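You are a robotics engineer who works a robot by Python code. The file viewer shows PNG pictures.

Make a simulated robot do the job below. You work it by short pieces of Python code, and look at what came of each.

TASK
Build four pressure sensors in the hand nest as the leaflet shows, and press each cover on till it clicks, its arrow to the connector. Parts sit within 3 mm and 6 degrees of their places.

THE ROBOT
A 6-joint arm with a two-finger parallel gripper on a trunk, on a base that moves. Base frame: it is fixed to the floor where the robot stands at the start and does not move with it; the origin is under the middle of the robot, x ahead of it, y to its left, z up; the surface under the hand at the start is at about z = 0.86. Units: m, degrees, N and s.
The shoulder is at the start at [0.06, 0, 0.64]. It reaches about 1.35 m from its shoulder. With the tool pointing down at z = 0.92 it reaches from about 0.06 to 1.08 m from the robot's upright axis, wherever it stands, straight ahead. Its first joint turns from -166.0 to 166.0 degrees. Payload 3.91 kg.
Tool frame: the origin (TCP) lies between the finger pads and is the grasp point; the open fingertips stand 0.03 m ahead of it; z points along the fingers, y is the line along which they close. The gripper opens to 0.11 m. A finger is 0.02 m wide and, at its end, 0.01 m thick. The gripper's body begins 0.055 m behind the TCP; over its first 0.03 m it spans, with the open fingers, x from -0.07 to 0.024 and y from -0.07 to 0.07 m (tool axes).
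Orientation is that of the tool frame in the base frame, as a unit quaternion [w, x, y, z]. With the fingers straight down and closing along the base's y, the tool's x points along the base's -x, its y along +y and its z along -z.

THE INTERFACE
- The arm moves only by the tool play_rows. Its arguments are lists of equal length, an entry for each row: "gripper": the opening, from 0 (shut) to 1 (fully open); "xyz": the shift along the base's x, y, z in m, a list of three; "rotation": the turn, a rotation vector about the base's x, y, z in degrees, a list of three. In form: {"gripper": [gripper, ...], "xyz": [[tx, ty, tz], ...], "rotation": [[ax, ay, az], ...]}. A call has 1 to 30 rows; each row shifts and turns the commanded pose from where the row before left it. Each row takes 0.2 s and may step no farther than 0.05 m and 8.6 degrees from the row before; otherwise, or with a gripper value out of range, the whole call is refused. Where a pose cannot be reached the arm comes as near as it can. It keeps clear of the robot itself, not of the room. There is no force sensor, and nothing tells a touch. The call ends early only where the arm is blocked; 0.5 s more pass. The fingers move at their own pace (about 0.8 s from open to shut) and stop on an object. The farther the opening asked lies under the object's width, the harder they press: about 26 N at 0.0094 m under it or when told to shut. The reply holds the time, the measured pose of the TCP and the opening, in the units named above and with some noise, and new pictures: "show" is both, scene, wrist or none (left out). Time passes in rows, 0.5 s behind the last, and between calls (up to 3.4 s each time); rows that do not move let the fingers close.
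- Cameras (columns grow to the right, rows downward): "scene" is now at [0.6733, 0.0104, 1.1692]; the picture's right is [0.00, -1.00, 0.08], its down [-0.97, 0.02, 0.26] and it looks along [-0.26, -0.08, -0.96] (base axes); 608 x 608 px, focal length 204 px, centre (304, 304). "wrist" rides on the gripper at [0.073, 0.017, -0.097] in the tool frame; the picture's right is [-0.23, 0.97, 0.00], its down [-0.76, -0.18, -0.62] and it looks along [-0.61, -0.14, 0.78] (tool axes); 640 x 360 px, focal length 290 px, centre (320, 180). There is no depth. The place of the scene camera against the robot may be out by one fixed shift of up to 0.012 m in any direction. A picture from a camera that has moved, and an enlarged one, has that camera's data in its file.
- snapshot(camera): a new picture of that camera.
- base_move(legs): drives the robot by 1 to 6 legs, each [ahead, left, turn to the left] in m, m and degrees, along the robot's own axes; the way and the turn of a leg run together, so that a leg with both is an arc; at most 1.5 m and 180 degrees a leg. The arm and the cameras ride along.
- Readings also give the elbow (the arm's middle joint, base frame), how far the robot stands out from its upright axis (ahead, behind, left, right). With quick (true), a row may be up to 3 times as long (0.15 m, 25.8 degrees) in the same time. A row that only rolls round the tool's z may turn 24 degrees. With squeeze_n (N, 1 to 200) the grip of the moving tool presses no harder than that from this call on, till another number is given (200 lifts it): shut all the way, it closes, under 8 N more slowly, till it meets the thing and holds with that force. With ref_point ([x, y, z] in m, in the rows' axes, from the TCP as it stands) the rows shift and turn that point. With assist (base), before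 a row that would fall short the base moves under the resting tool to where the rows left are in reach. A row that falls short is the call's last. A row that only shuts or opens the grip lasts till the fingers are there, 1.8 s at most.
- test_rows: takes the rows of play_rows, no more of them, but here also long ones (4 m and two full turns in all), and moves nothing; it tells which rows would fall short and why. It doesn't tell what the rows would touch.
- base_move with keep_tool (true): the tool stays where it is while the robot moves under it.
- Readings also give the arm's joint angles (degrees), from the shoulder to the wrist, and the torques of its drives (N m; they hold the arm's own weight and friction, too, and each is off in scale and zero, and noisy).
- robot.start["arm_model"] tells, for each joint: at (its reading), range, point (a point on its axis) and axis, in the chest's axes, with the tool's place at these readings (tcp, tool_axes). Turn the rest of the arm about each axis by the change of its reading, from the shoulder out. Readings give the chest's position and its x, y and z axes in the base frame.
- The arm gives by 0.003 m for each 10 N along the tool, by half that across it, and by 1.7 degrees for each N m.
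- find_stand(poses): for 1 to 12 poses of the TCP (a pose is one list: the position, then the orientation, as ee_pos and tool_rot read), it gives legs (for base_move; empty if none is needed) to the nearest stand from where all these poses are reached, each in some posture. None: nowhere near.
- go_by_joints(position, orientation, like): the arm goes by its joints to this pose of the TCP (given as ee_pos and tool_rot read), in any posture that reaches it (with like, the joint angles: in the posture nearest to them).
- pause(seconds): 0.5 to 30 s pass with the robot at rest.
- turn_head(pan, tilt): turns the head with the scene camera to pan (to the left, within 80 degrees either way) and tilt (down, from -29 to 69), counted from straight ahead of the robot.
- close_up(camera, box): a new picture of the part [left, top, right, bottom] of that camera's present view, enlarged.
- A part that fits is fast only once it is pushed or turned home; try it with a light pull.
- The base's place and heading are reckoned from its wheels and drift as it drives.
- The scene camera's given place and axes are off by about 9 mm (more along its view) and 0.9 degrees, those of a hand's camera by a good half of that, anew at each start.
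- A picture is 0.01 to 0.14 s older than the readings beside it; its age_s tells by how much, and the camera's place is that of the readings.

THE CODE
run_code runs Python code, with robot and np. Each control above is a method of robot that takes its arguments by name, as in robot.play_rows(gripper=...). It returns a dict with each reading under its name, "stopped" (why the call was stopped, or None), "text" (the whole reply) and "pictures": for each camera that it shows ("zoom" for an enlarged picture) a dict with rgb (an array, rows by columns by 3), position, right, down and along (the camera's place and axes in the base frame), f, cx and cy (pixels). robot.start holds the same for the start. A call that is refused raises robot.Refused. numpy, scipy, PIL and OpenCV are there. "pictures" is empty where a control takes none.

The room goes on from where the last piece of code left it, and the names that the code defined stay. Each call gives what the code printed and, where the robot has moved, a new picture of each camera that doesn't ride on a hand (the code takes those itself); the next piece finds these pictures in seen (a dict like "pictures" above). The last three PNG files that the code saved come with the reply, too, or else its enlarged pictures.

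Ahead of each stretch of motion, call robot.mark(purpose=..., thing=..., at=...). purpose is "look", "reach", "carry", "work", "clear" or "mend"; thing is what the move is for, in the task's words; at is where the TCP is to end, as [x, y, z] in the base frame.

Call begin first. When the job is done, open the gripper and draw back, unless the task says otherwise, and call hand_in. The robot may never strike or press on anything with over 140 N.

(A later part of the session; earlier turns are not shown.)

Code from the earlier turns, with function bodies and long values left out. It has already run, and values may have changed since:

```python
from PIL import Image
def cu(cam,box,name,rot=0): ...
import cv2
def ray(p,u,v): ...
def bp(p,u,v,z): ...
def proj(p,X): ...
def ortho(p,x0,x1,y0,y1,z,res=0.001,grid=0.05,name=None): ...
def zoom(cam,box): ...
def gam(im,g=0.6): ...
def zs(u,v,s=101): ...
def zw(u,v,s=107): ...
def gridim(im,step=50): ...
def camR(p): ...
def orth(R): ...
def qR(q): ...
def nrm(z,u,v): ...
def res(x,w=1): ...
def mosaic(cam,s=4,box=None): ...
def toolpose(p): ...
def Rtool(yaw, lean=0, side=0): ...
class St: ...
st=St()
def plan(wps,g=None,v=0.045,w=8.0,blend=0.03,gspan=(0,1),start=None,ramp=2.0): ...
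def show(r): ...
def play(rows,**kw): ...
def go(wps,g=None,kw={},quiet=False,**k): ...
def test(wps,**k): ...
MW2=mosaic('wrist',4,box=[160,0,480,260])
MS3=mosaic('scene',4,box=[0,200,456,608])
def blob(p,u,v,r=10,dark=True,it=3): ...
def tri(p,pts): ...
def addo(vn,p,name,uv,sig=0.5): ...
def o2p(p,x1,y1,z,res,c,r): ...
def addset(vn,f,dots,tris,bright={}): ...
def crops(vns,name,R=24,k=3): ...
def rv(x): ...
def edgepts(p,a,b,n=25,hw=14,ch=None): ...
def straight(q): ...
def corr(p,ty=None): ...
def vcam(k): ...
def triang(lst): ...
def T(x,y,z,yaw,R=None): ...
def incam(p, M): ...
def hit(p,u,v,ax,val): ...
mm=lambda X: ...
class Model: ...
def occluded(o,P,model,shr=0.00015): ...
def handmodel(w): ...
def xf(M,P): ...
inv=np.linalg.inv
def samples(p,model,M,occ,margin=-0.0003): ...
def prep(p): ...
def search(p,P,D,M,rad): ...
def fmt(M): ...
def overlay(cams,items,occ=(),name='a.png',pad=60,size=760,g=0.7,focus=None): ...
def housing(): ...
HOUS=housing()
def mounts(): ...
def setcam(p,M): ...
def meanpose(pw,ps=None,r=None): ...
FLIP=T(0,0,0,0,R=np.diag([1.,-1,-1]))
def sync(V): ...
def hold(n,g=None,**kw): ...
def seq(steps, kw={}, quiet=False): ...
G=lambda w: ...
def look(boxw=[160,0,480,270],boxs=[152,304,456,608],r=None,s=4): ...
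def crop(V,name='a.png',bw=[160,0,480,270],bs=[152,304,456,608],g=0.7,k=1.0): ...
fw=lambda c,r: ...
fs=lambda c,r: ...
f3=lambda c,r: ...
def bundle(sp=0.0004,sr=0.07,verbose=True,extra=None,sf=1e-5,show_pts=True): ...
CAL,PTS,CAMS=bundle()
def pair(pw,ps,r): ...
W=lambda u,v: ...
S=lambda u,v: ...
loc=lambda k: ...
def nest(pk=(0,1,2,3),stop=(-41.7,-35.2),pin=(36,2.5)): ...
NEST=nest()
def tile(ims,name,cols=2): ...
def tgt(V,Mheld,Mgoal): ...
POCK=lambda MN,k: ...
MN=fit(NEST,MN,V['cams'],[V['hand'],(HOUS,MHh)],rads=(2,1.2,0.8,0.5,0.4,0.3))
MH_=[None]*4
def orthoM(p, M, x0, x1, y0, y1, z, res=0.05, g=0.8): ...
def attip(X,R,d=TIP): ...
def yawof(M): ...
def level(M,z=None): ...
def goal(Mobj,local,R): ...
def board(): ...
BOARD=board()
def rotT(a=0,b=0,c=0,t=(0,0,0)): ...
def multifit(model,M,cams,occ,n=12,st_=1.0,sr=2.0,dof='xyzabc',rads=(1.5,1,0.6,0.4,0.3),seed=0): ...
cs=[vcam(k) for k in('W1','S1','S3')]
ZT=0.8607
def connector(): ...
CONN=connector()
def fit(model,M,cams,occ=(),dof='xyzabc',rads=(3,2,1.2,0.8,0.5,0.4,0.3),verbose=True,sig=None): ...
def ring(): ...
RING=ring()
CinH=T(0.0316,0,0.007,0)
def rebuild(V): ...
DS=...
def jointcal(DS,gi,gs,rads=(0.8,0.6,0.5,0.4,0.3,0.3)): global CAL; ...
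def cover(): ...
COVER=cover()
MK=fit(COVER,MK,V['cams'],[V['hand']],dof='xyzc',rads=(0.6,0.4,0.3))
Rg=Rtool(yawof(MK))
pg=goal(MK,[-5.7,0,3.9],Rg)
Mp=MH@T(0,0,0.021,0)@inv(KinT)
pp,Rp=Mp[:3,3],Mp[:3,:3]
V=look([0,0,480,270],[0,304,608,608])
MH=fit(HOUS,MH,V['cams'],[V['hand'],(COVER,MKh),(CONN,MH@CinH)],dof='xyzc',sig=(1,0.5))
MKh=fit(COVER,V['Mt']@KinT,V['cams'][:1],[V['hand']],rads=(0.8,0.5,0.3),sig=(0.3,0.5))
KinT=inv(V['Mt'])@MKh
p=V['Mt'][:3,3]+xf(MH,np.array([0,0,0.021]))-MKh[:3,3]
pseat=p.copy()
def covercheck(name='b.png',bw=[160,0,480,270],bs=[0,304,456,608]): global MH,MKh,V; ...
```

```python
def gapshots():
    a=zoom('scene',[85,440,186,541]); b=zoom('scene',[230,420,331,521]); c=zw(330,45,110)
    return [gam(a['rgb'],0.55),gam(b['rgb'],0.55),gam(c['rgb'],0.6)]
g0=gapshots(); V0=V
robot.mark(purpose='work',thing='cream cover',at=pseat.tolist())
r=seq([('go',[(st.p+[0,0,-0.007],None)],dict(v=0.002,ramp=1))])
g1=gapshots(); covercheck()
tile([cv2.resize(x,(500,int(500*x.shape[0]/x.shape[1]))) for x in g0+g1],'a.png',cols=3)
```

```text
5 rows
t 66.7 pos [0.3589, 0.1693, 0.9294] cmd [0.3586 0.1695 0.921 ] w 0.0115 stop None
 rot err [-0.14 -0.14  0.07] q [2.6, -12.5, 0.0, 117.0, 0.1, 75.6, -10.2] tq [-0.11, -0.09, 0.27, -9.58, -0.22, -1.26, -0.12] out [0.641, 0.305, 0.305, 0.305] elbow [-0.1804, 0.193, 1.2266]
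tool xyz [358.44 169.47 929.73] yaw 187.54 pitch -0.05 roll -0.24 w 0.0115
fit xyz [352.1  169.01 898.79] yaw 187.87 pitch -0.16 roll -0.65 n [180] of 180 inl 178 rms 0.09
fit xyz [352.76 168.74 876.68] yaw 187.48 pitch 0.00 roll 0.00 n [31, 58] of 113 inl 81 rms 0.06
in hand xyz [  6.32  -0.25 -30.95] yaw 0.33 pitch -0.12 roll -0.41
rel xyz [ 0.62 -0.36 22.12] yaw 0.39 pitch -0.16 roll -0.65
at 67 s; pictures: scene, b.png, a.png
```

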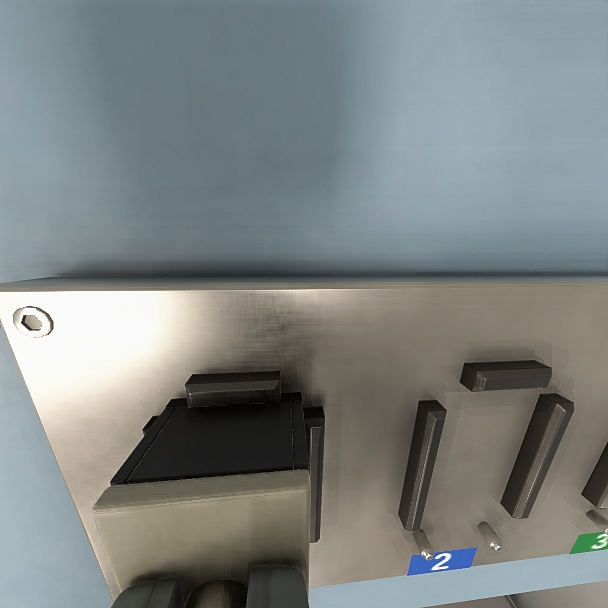

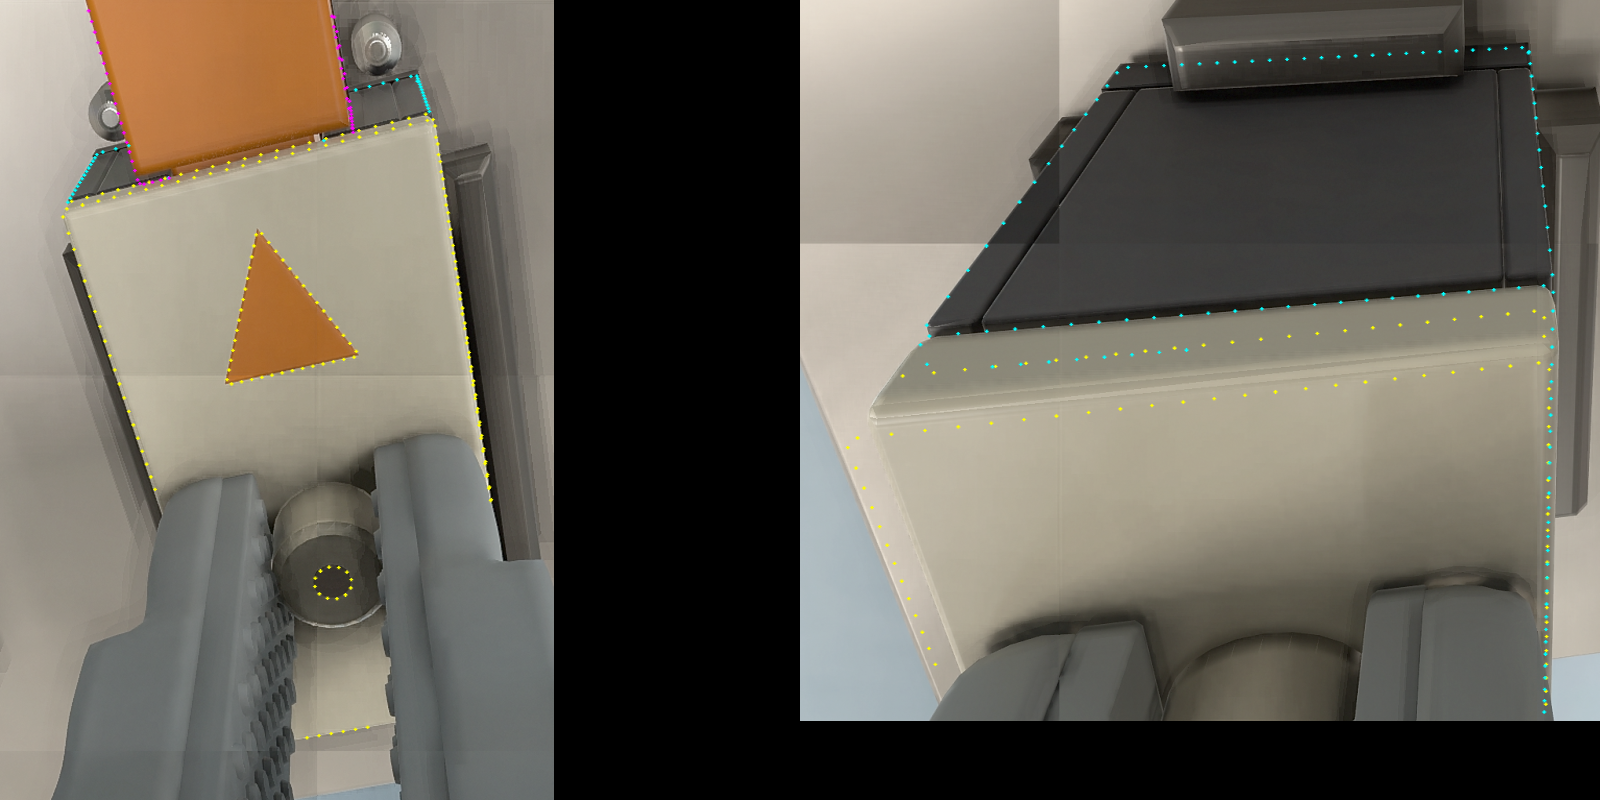

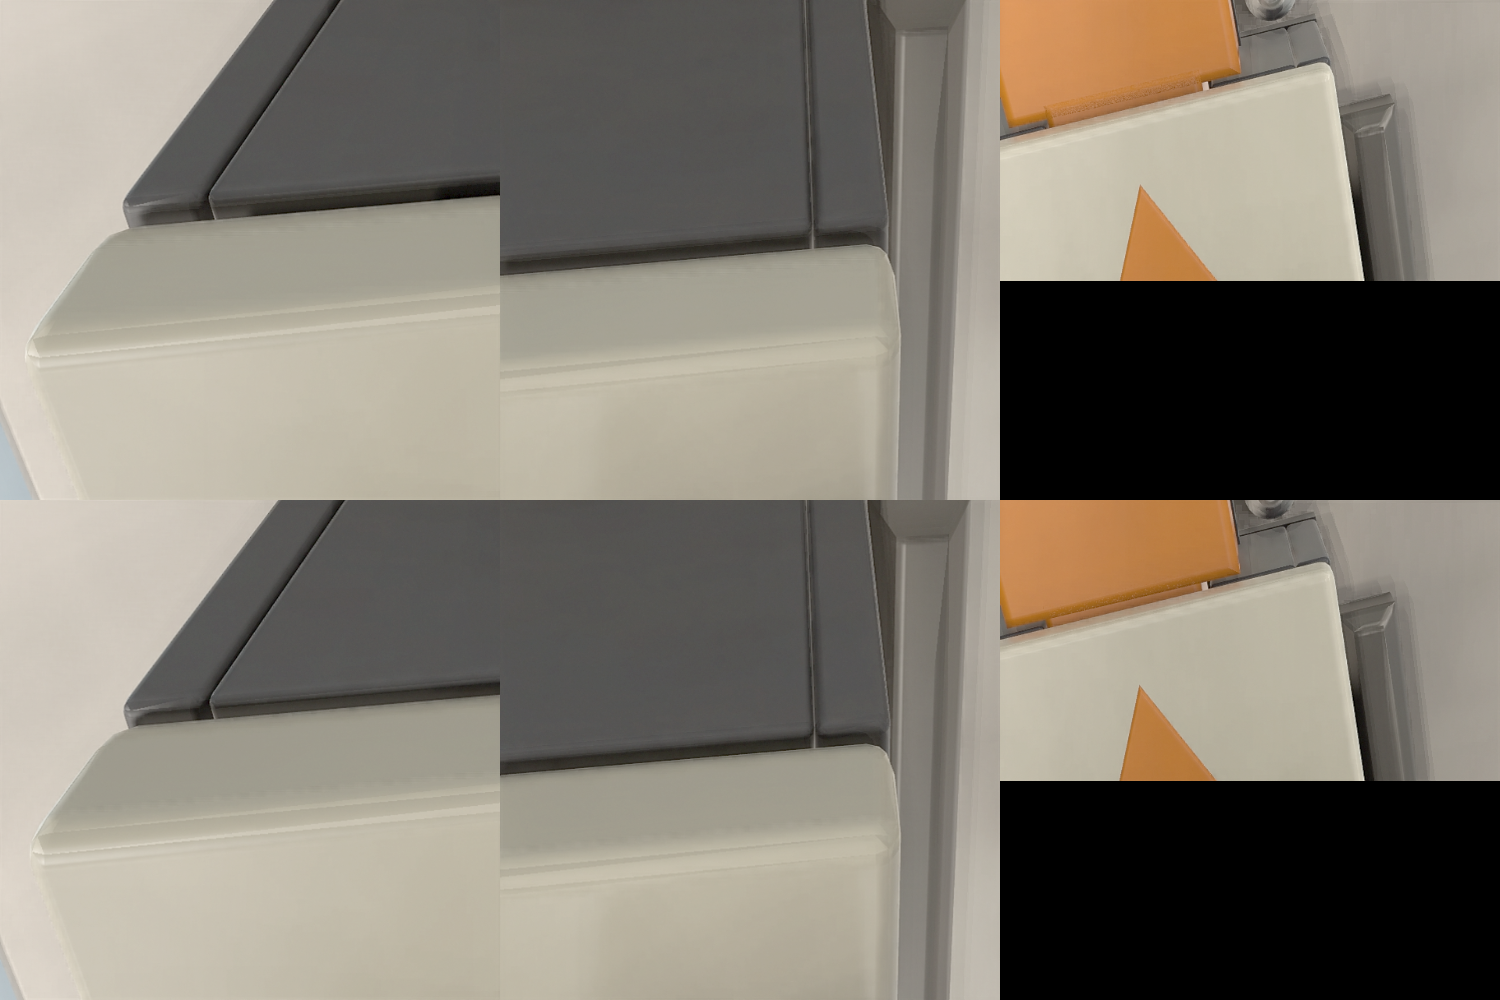

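```python
r=seq([('go',[(st.p+[0,0,-0.008],None)],dict(v=0.002,ramp=1))])
g2=gapshots(); covercheck()
tile([cv2.resize(x,(500,int(500*x.shape[0]/x.shape[1]))) for x in g1+g2],'a.png',cols=3)
```

```text
6 rows
t 68.1 pos [0.3589, 0.1693, 0.9293] cmd [0.3586 0.1695 0.913 ] w 0.0115 stop None
 rot err [-0.25 -0.14  0.07] q [2.6, -12.4, 0.0, 117.1, 0.1, 75.5, -10.2] tq [-0.55, 7.83, -0.3, 2.2, -0.09, -0.9, -0.11] out [0.64, 0.305, 0.305, 0.305] elbow [-0.1804, 0.193, 1.2266]
tool xyz [358.46 169.47 929.6 ] yaw 187.54 pitch -0.00 roll -0.17 w 0.0115
fit xyz [352.16 168.99 898.63] yaw 187.87 pitch -0.13 roll -0.66 n [179] of 180 inl 175 rms 0.09
fit xyz [352.79 168.7  876.56] yaw 187.48 pitch 0.00 roll 0.00 n [31, 60] of 113 inl 84 rms 0.07
in hand xyz [  6.3   -0.26 -30.97] yaw 0.33 pitch -0.12 roll -0.49
rel xyz [ 0.59 -0.37 22.07] yaw 0.39 pitch -0.13 roll -0.66
at 68 s; pictures: scene, b.png, a.png
```

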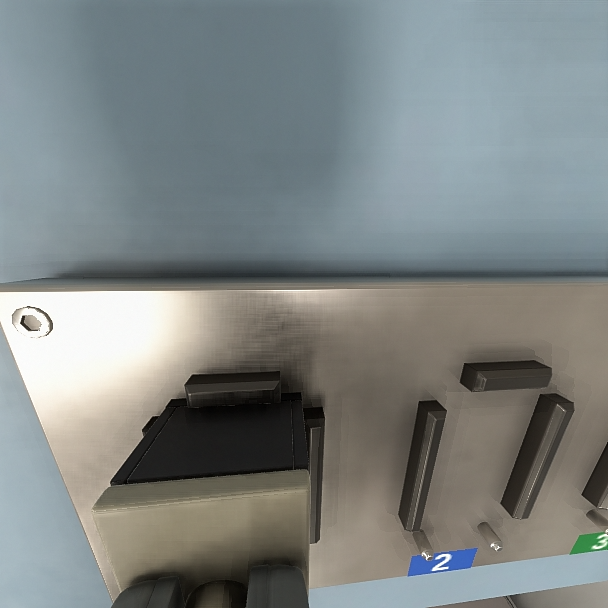

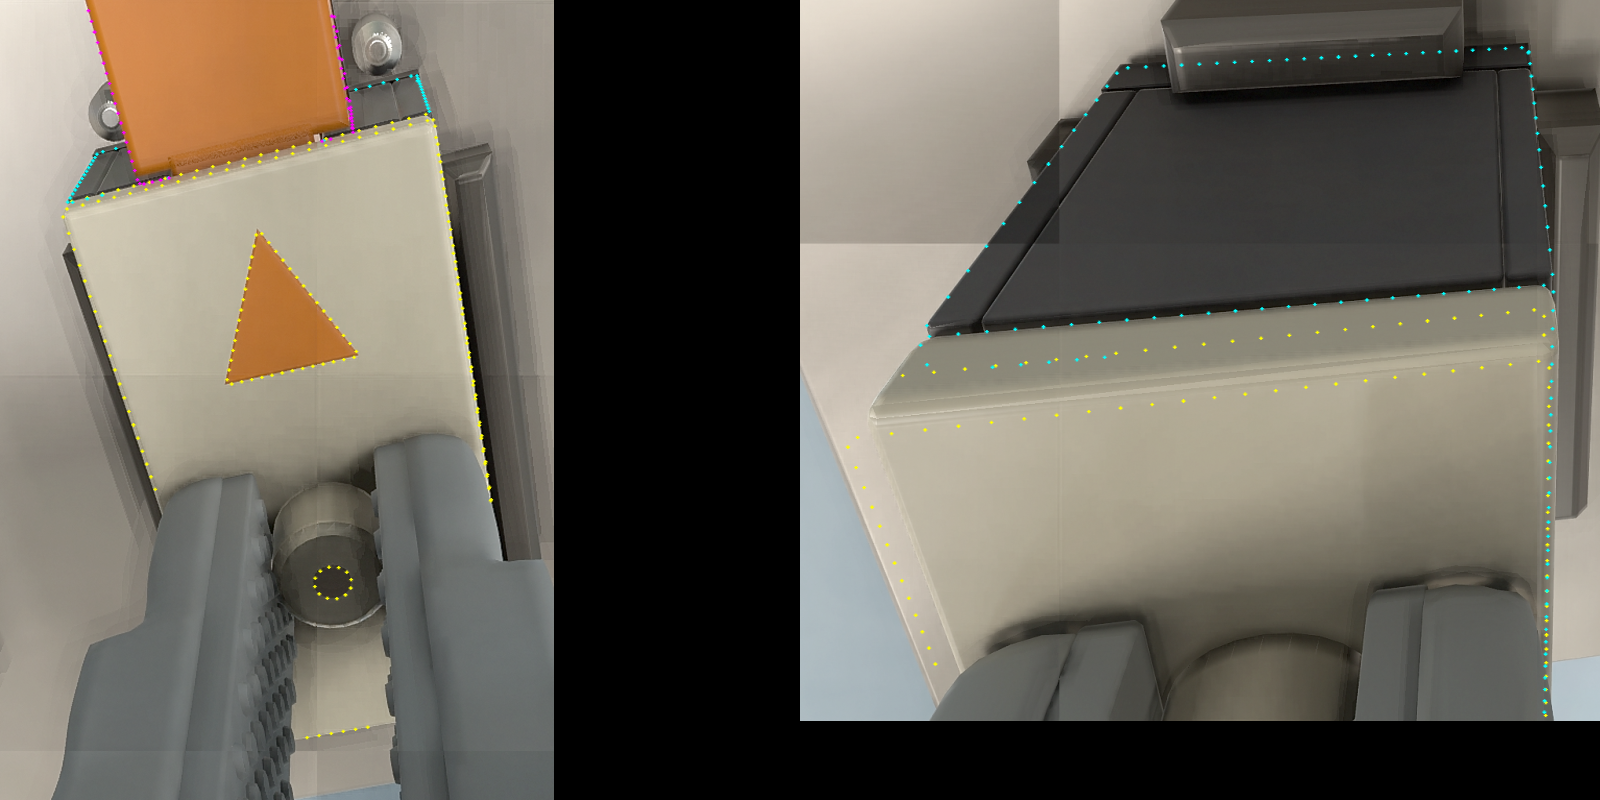

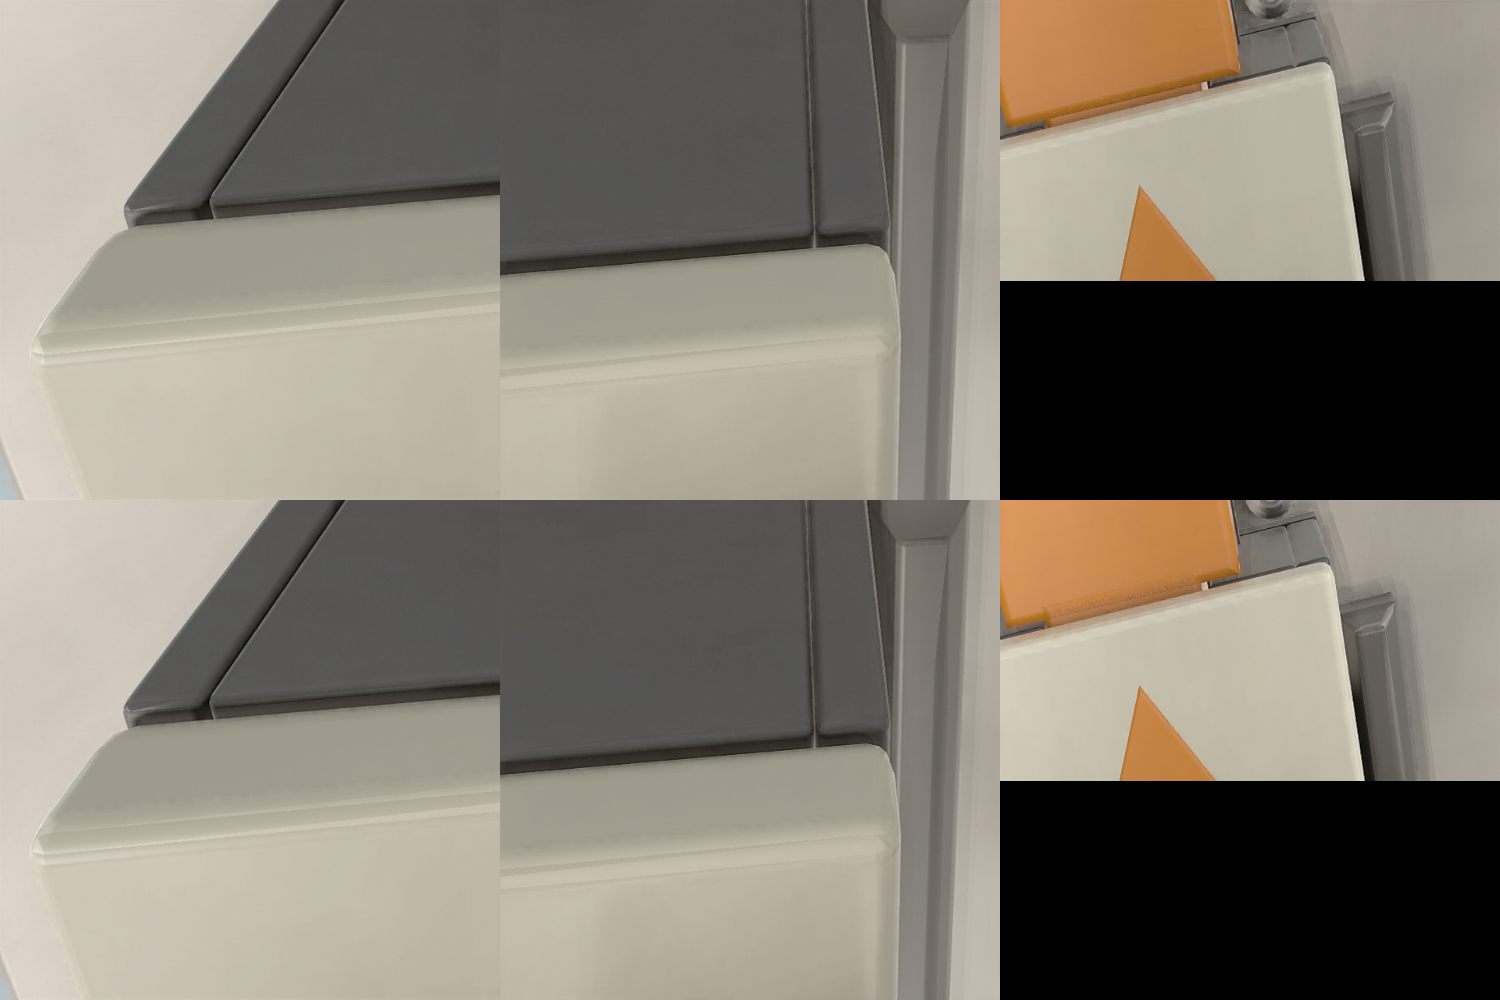

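```python
Vp=V; MHp=MH.copy()
r=seq([('go',[([0.3586,0.1695,0.9325],None)],dict(v=0.006,ramp=1))])
g3=gapshots(); covercheck(bw=[0,0,480,270],bs=[0,304,608,608])
MN=fit(NEST,MN,V['cams'],[V['hand'],(HOUS,MH),(COVER,MKh),(CONN,MH@CinH)],rads=(2,1.2,0.8,0.5,0.3),dof='xyzc'); print('housing in pocket',fmt(inv(POCK(MN,0))@MH))
tile([cv2.resize(x,(500,int(500*x.shape[0]/x.shape[1]))) for x in g2+g3],'a.png',cols=3)
```

```text
5 rows
t 69.4 pos [0.3583, 0.169, 0.9307] cmd [0.3586 0.1695 0.9325] w 0.0115 stop None
 rot err [-0.16  0.21 -0.04] q [2.7, -12.5, 0.0, 116.9, 0.2, 76.0, -10.2] tq [-0.91, -12.86, -0.32, -23.26, -0.03, -0.77, -0.07] out [0.642, 0.305, 0.305, 0.305] elbow [-0.1829, 0.1916, 1.2285]
tool xyz [358.88 169.42 930.57] yaw 187.53 pitch -0.37 roll -0.32 w 0.0115
fit xyz [352.34 168.98 899.74] yaw 187.86 pitch -0.51 roll -0.71 n [180] of 180 inl 176 rms 0.09
fit xyz [352.93 168.73 877.34] yaw 187.49 pitch 0.00 roll 0.00 n [31, 60] of 114 inl 84 rms 0.08
in hand xyz [  6.34  -0.25 -30.88] yaw 0.33 pitch -0.14 roll -0.39
rel xyz [ 0.55 -0.32 22.39] yaw 0.37 pitch -0.51 roll -0.71
fit xyz [351.68 168.62 874.92] yaw 187.48 pitch -0.37 roll 0.04 n [281, 216] of 503 inl 437 rms 0.07
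housing in pocket xyz [-0.38  0.05  2.43] yaw 0.01 pitch 0.37 roll -0.04
at 69 s; pictures: scene, b.png, a.png
```

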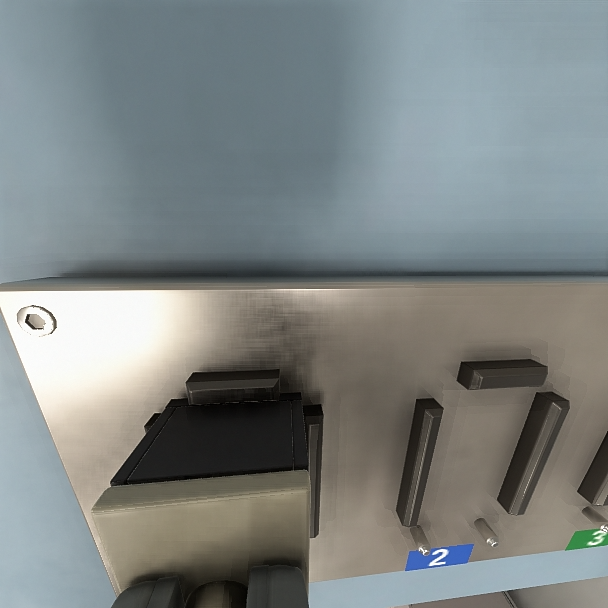

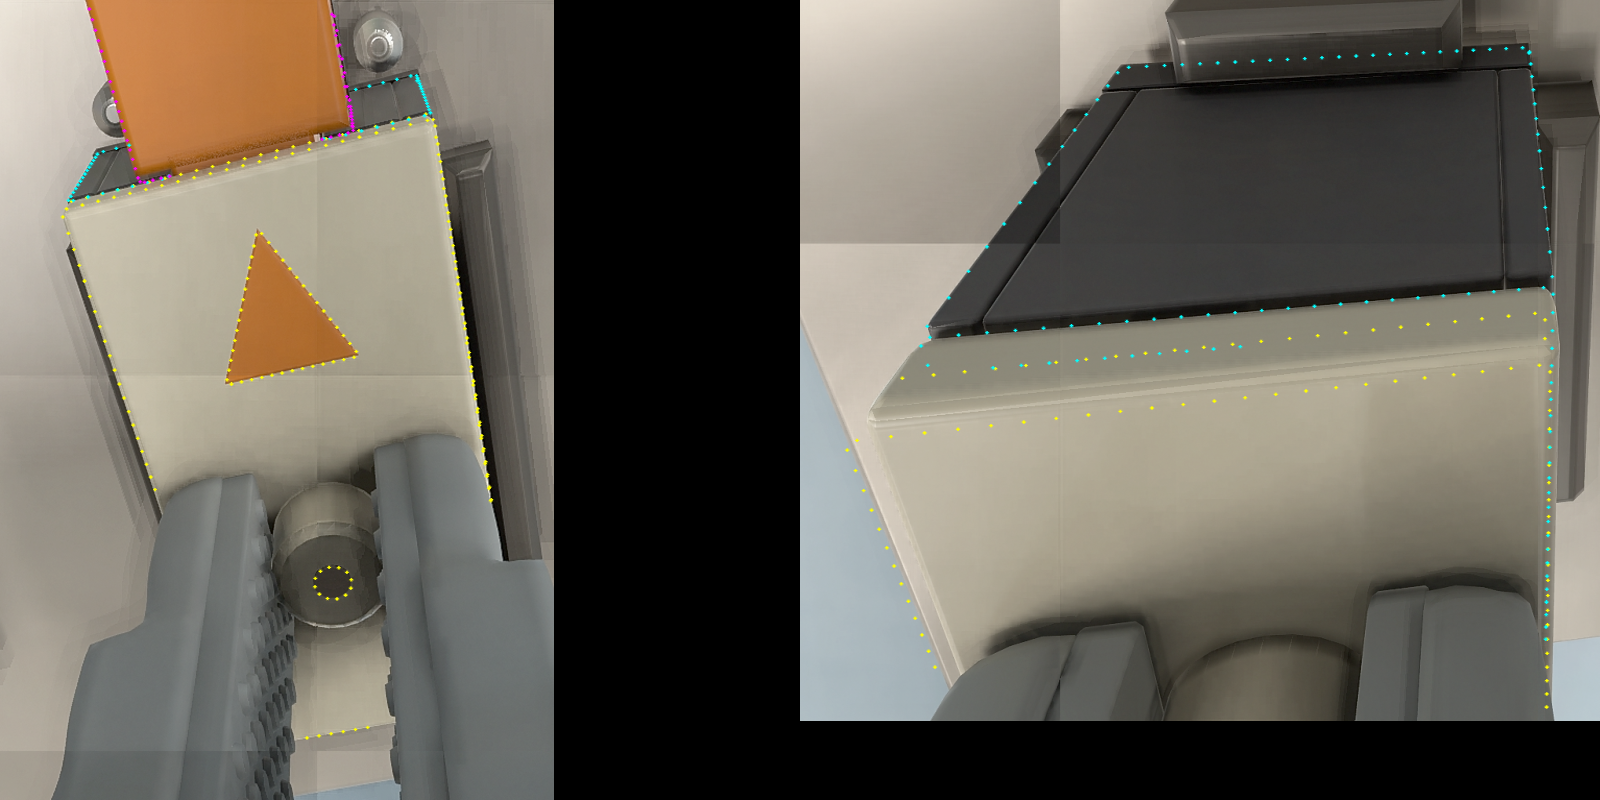

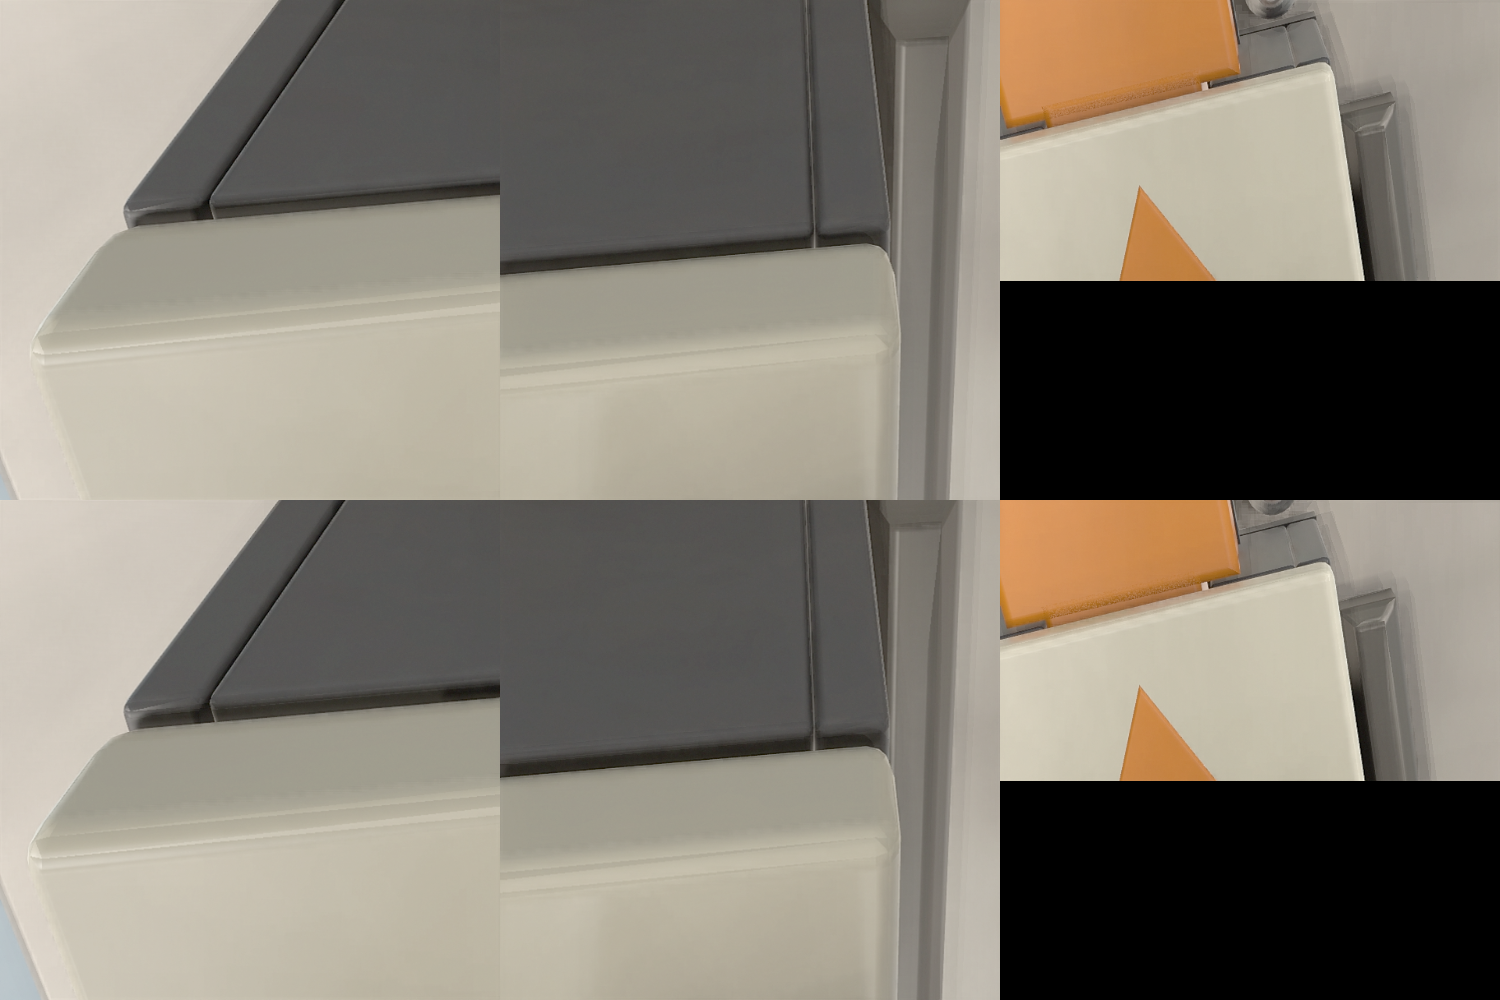

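```python
r=seq([('go',[(st.p+[-0.0007,0,0.0015],None)],dict(v=0.002,ramp=1))])
g4=gapshots(); covercheck(bw=[0,0,480,270],bs=[0,304,608,608])
MN=fit(NEST,MN,V['cams'],[V['hand'],(HOUS,MH),(COVER,MKh),(CONN,MH@CinH)],rads=(2,1.2,0.8,0.5,0.3),dof='xyzc'); print('housing in pocket',fmt(inv(POCK(MN,0))@MH))
tile([cv2.resize(x,(500,int(500*x.shape[0]/x.shape[1]))) for x in g3+g4],'b.png',cols=3)
```

```text
2 rows
t 70.1 pos [0.3582, 0.169, 0.9336] cmd [0.3579 0.1695 0.934 ] w 0.0115 stop None
 rot err [-0.15  0.09 -0.04] q [2.7, -12.7, 0.0, 116.8, 0.2, 76.0, -10.3] tq [-1.11, -13.43, 0.25, -22.18, -0.06, -0.02, -0.05] out [0.641, 0.305, 0.305, 0.305] elbow [-0.1843, 0.191, 1.2308]
tool xyz [358.55 169.44 933.37] yaw 187.52 pitch -0.14 roll -0.26 w 0.0115
fit xyz [352.15 168.99 902.48] yaw 187.85 pitch -0.24 roll -0.69 n [180] of 180 inl 177 rms 0.09
fit xyz [352.84 168.73 880.28] yaw 187.46 pitch 0.00 roll 0.00 n [32, 73] of 115 inl 99 rms 0.08
in hand xyz [  6.32  -0.26 -30.91] yaw 0.34 pitch -0.10 roll -0.43
rel xyz [ 0.65 -0.35 22.19] yaw 0.39 pitch -0.24 roll -0.69
fit xyz [351.52 168.6  875.75] yaw 187.49 pitch -0.37 roll 0.04 n [286, 226] of 517 inl 447 rms 0.09
housing in pocket xyz [-0.45  0.04  4.54] yaw 359.97 pitch 0.37 roll -0.04
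at 70 s; pictures: scene, b.png
```

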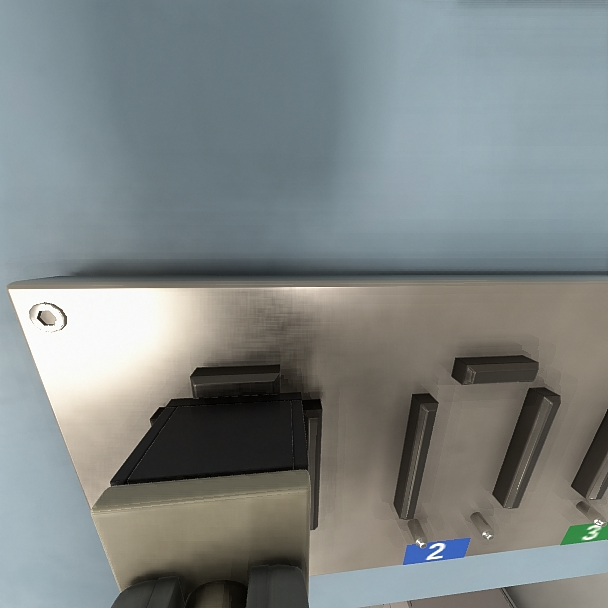

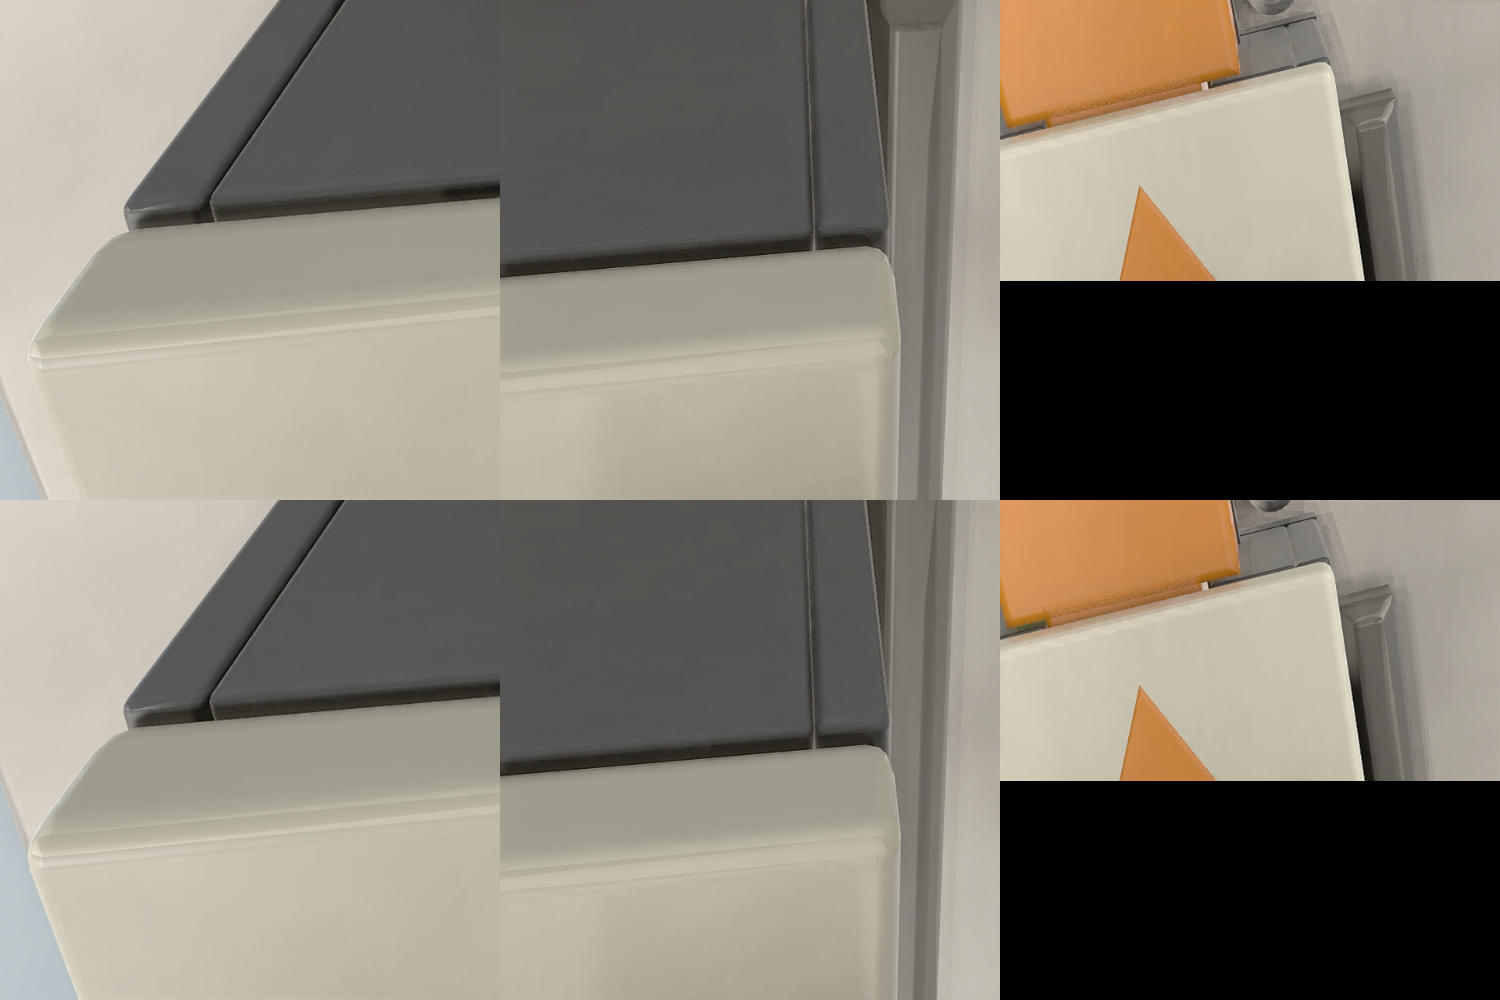

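```python
r=seq([('go',[(st.p+[0.0002,0,-0.0055],None)],dict(v=0.003,ramp=1)),('grip',None,1)],quiet=True); show(r)
robot.mark(purpose='clear',thing='cream cover',at=[0.358,0.169,0.96])
r=seq([('grip',G(0.026),1),('go',[(st.p+[0,0,0.025],None)],dict(ramp=1,v=0.02))],quiet=True)
robot.mark(purpose='reach',thing='housing',at=[0.41,-0.31,0.90])
wp=[([0.345,0.12,1.02],None),([0.37,-0.20,1.13],Rtool(187.5)),([0.40,-0.32,1.14],Rtool(187.5))]
r=seq([('go',wp,dict(g=G(0.058),blend=0.06))])
V=look([0,0,640,270],[0,0,608,456]); VG=V
ortho(V['cams'][0],0.25,0.95,-0.65,0.05,ZT,res=0.0007,name='a.png'); ortho(V['cams'][1],0.25,0.95,-0.65,0.05,ZT,res=0.0007,name='b.png');
```

```text
t 71.0 pos [0.3576, 0.1691, 0.9308] cmd [0.3581 0.1695 0.9285] w 0.0115 stop None
 rot err [-0.25 -0.26 -0.04] q [2.6, -12.7, 0.0, 117.1, 0.1, 75.5, -10.2] tq [-0.4, -10.11, 0.54, -19.12, -0.17, 0.11, 0.0] out [0.64, 0.305, 0.305, 0.305] elbow [-0.1852, 0.193, 1.2315]
15 rows
t 76.9 pos [0.4006, -0.3217, 1.1376] cmd [ 0.4  -0.32  1.14] w 0.0581 stop None
 rot err [ 0.01 -0.23 -0.05] q [45.8, 13.0, 0.0, 67.1, 0.2, 99.6, -53.2] tq [-0.72, -39.0, 0.64, -20.12, -0.01, 0.06, 0.03] out [0.682, 0.305, 0.305, 0.575] elbow [0.0248, 0.0627, 1.2082]
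tool xyz [ 400.42 -321.17 1137.13] yaw 187.42 pitch 0.30 roll -0.06 w 0.0581
at 77 s; pictures: scene, a.png, b.png
```

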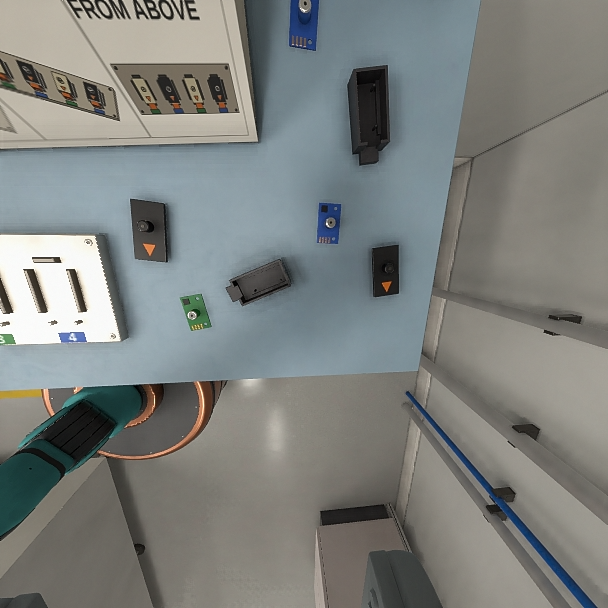

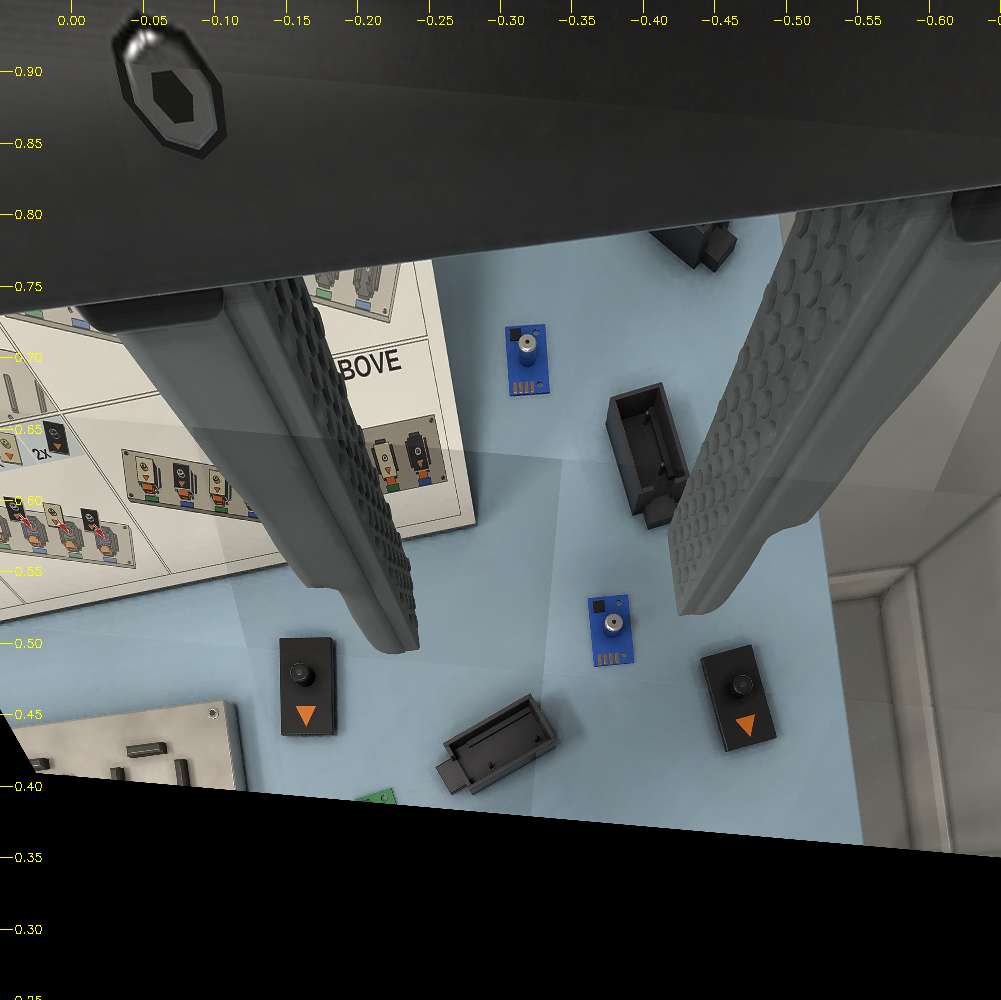

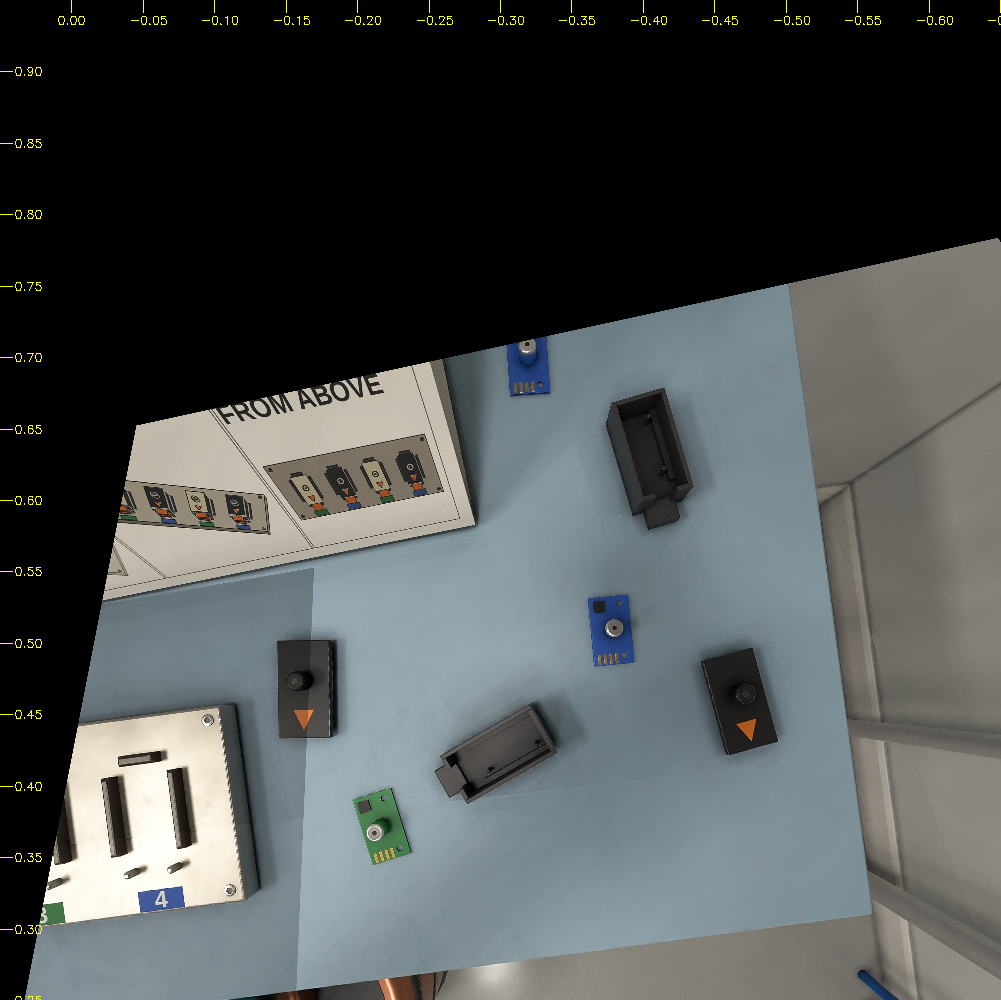

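```python
cg=VG['cams']; hg=[VG['hand']]
PARTS={}
PARTS['Ha']=multifit(HOUS,T(0.424,-0.300,ZT+0.001,118),cg,hg,dof='xyc',st_=2,sr=2,n=5,rads=(3,2,1,0.6,0.4))
PARTS['Hb']=multifit(HOUS,T(0.628,-0.402,ZT+0.001,195),cg,hg,dof='xyc',st_=2,sr=2,n=5,rads=(3,2,1,0.6,0.4))
PARTS['G2']=fit(BOARD,T(0.371,-0.217,ZT,196),cg,hg,dof='xyc')
PARTS['B1']=fit(BOARD,T(0.509,-0.378,ZT,185),cg,hg,dof='xyc')
PARTS['B2']=fit(BOARD,T(0.698,-0.319,ZT,183.5),cg,hg,dof='xyc')
PARTS['K1']=fit(COVER,T(0.469,-0.165,0.866,181),cg,hg,dof='xyc')
PARTS['K2']=fit(COVER,T(0.461,-0.465,0.866,196),cg,hg,dof='xyc')
X=bp(cg[0],*o2p(cg[0],0.95,0.05,ZT,0.0007,724,259),ZT+0.008); print(X)
PARTS['Hd']=multifit(HOUS,T(X[0],X[1],ZT+0.001,232)@T(-0.0458,0,0,0),cg[:1],hg,dof='xyc',st_=2,sr=5,n=10,rads=(3,2,1,0.6,0.4))
c3=[rebuild(pair(MW2,MS3,MW2['r']))['cams'][1]]
for k,(x,y,yw) in dict(C2=(0.776,0.087,62),C3=(0.806,-0.063,104),C4=(0.809,-0.160,194)).items():
    PARTS[k]=multifit(CONN,T(x,y,ZT,yw),c3,(),dof='xyc',st_=3,sr=8,n=14,rads=(3,2,1,0.6,0.4))
PARTS['R3']=fit(RING,T(0.77,0.027,ZT,0),c3,dof='xy'); PARTS['R4']=multifit(RING,T(0.848,-0.289,ZT,0),c3,(),dof='xy',st_=3,n=6,rads=(3,2,1,0.6))
PARTS['R2']=fit(RING,T(0.627,0.2,ZT,0),cs,dof='xy'); PARTS['KB']=fit(COVER,T(*PTS['dB'][:2],0.866,90)@T(0.0057,0,0,0),c3,dof='xyc')
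overlay(c3,[(CONN,PARTS['C2']),(CONN,PARTS['C3']),(CONN,PARTS['C4']),(RING,PARTS['R3']),(RING,PARTS['R4'])],name='a.png',size=1200)
overlay(cg[:1],[(HOUS,PARTS['Hd']),(BOARD,PARTS['B2']),(HOUS,PARTS['Hb'])],hg,name='b.png',size=1000)
Image.fromarray(cg[1]['rgb'][520:800,1740:2020]).resize((840,840),Image.LANCZOS).save('c.png')
for uv in [(1111,1901),(1160,2277),(1193,2373),(1118,1734)]: print(bp(c3[0],*uv,0.864).round(4))
print('leaflet BR',bp(cg[1],257*4,142*4,0.865).round(4))
```

```text
0.62 xyz [ 425.51 -300.66  861.7 ] yaw 119.74 pitch 0.00 roll 0.00
  0.62 xyz [ 425.51 -300.66  861.7 ] yaw 119.73 pitch 0.00 roll 0.00
  0.62 xyz [ 425.51 -300.66  861.7 ] yaw 119.73 pitch 0.00 roll 0.00
  0.68 xyz [ 625.45 -399.89  861.7 ] yaw 196.43 pitch 0.00 roll 0.00
  0.68 xyz [ 625.45 -399.89  861.7 ] yaw 196.43 pitch 0.00 roll 0.00
  0.68 xyz [ 625.44 -399.89  861.7 ] yaw 196.43 pitch 0.00 roll 0.00
fit xyz [ 372.2  -217.42  860.7 ] yaw 197.42 pitch 0.00 roll 0.00 n [43, 258] of 308 inl 239 rms 0.10
fit xyz [ 508.66 -377.2   860.7 ] yaw 185.56 pitch 0.00 roll 0.00 n [254, 260] of 520 inl 339 rms 0.09
fit xyz [ 697.65 -319.02  860.7 ] yaw 183.74 pitch 0.00 roll 0.00 n [142, 210] of 353 inl 181 rms 0.09
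fit xyz [ 467.56 -167.41  866.  ] yaw 180.81 pitch 0.00 roll 0.00 n [269, 251] of 523 inl 258 rms 0.08
fit xyz [ 459.32 -463.74  866.  ] yaw 195.40 pitch 0.00 roll 0.00 n [271, 269] of 544 inl 321 rms 0.09
[ 0.75928188 -0.45376392  0.8687    ]
Traceback (most recent call last):
  File "code60", line 12, in <module>
    PARTS['Hd']=multifit(HOUS,T(X[0],X[1],ZT+0.001,232)@T(-0.0458,0,0,0),cg[:1],hg,dof='xyc',st_=2,sr=5,n=10,rads=(3,2,1,0.6,0.4))
                ~~~~~~~~^^^^^^^^^^^^^^^^^^^^^^^^^^^^^^^^^^^^^^^^^^^^^^^^^^^^^^^^^^^^^^^^^^^^^^^^^^^^^^^^^^^^^^^^^^^^^^^^^^^^^^^^^^
  File "code40", line 15, in multifit
    F=fit(model,M@rotT(*d[3:],t=d[:3]),cams,occ,dof=dof,rads=rads,verbose=False); out.append((fit.score,F))
  File "code47", line 17, in fit
    J=np.concatenate(J)[:,idx];E=np.concatenate(E);Wt=np.concatenate(Wt); x=np.zeros(len(idx)); c=max(rad*0.35,0.12)/1e3
      ~~~~~~~~~~~~~~^^^
ValueError: need at least one array to concatenate
at 77 s; pictures: none, as the robot has not moved
```

```python
PARTS['Hd']=multifit(HOUS,T(X[0],X[1],ZT+0.001,232)@T(-0.0458,0,0,0),cg[:1],(),dof='xyc',st_=2,sr=5,n=12,rads=(3,2,1,0.6,0.4))
c3=[pair(MW2,MS3,MW2['r'])['cams'][1]]
for k,(x,y,yw) in dict(C2=(0.776,0.087,62),C3=(0.806,-0.063,104),C4=(0.809,-0.160,194)).items():
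    PARTS[k]=multifit(CONN,T(x,y,ZT,yw),c3,(),dof='xyc',st_=3,sr=8,n=14,rads=(3,2,1,0.6,0.4))
PARTS['R3']=fit(RING,T(0.77,0.027,ZT,0),c3,dof='xy'); PARTS['R4']=multifit(RING,T(0.848,-0.289,ZT,0),c3,(),dof='xy',st_=3,n=6,rads=(3,2,1,0.6))
PARTS['R2']=fit(RING,T(0.627,0.2,ZT,0),cs,dof='xy'); PARTS['KB']=fit(COVER,T(*PTS['dB'][:2],0.866,90)@T(0.0057,0,0,0),c3,dof='xyc')
overlay(c3,[(CONN,PARTS['C2']),(CONN,PARTS['C3']),(CONN,PARTS['C4']),(RING,PARTS['R3']),(RING,PARTS['R4'])],name='a.png',size=1200)
overlay(cg[:1],[(HOUS,PARTS['Hd'])],(),name='b.png',size=800)
Image.fromarray(cg[1]['rgb'][520:800,1740:2020]).resize((840,840),Image.LANCZOS).save('c.png')
for uv in [(1111,1901),(1160,2277),(1193,2373),(1118,1734)]: print(bp(c3[0],*uv,0.864).round(4))
print('leaflet BR',bp(cg[1],257*4,142*4,0.865).round(4))
```

```text
0.19 xyz [ 795.2 -420.9  861.7] yaw 230.08 pitch 0.00 roll 0.00
  0.19 xyz [ 795.22 -420.91  861.7 ] yaw 230.09 pitch 0.00 roll 0.00
  0.14 xyz [ 793.42 -423.08  861.7 ] yaw 230.11 pitch 0.00 roll 0.00
  0.86 xyz [775.72  84.53 860.7 ] yaw 65.27 pitch 0.00 roll 0.00
  0.85 xyz [775.65  84.56 860.7 ] yaw 64.76 pitch 0.00 roll 0.00
  0.85 xyz [775.64  84.56 860.7 ] yaw 64.63 pitch 0.00 roll 0.00
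  0.52 xyz [805.37 -65.92 860.7 ] yaw 103.02 pitch 0.00 roll 0.00
  0.52 xyz [805.39 -65.91 860.7 ] yaw 103.21 pitch 0.00 roll 0.00
  0.51 xyz [805.36 -65.91 860.7 ] yaw 102.86 pitch 0.00 roll 0.00
  0.75 xyz [ 809.15 -158.9   860.7 ] yaw 202.94 pitch 0.00 roll 0.00
  0.75 xyz [ 809.13 -158.89  860.7 ] yaw 202.94 pitch 0.00 roll 0.00
  0.75 xyz [ 809.13 -158.84  860.7 ] yaw 203.19 pitch 0.00 roll 0.00
fit xyz [770.27  24.22 860.7 ] yaw 0.00 pitch 0.00 roll 0.00 n [82] of 82 inl 70 rms 0.08
  0.14 xyz [ 843.29 -289.1   860.7 ] yaw 0.00 pitch 0.00 roll 0.00
  0.10 xyz [ 848.63 -285.95  860.7 ] yaw 0.00 pitch 0.00 roll 0.00
  0.08 xyz [ 846.57 -289.53  860.7 ] yaw 0.00 pitch 0.00 roll 0.00
fit xyz [627.36 199.86 860.7 ] yaw 0.00 pitch 0.00 roll 0.00 n [82, 81, 81] of 244 inl 172 rms 0.09
fit xyz [762.57 249.52 866.  ] yaw 90.21 pitch 0.00 roll 0.00 n [271] of 272 inl 225 rms 0.07
[0.6898 0.082  0.864 ]
[ 0.7403 -0.1659  0.864 ]
[ 0.7676 -0.2471  0.864 ]
[0.6834 0.1679 0.864 ]
leaflet BR [ 0.5807 -0.2819  0.865 ]
at 77 s; pictures: a.png, b.png, c.png
```

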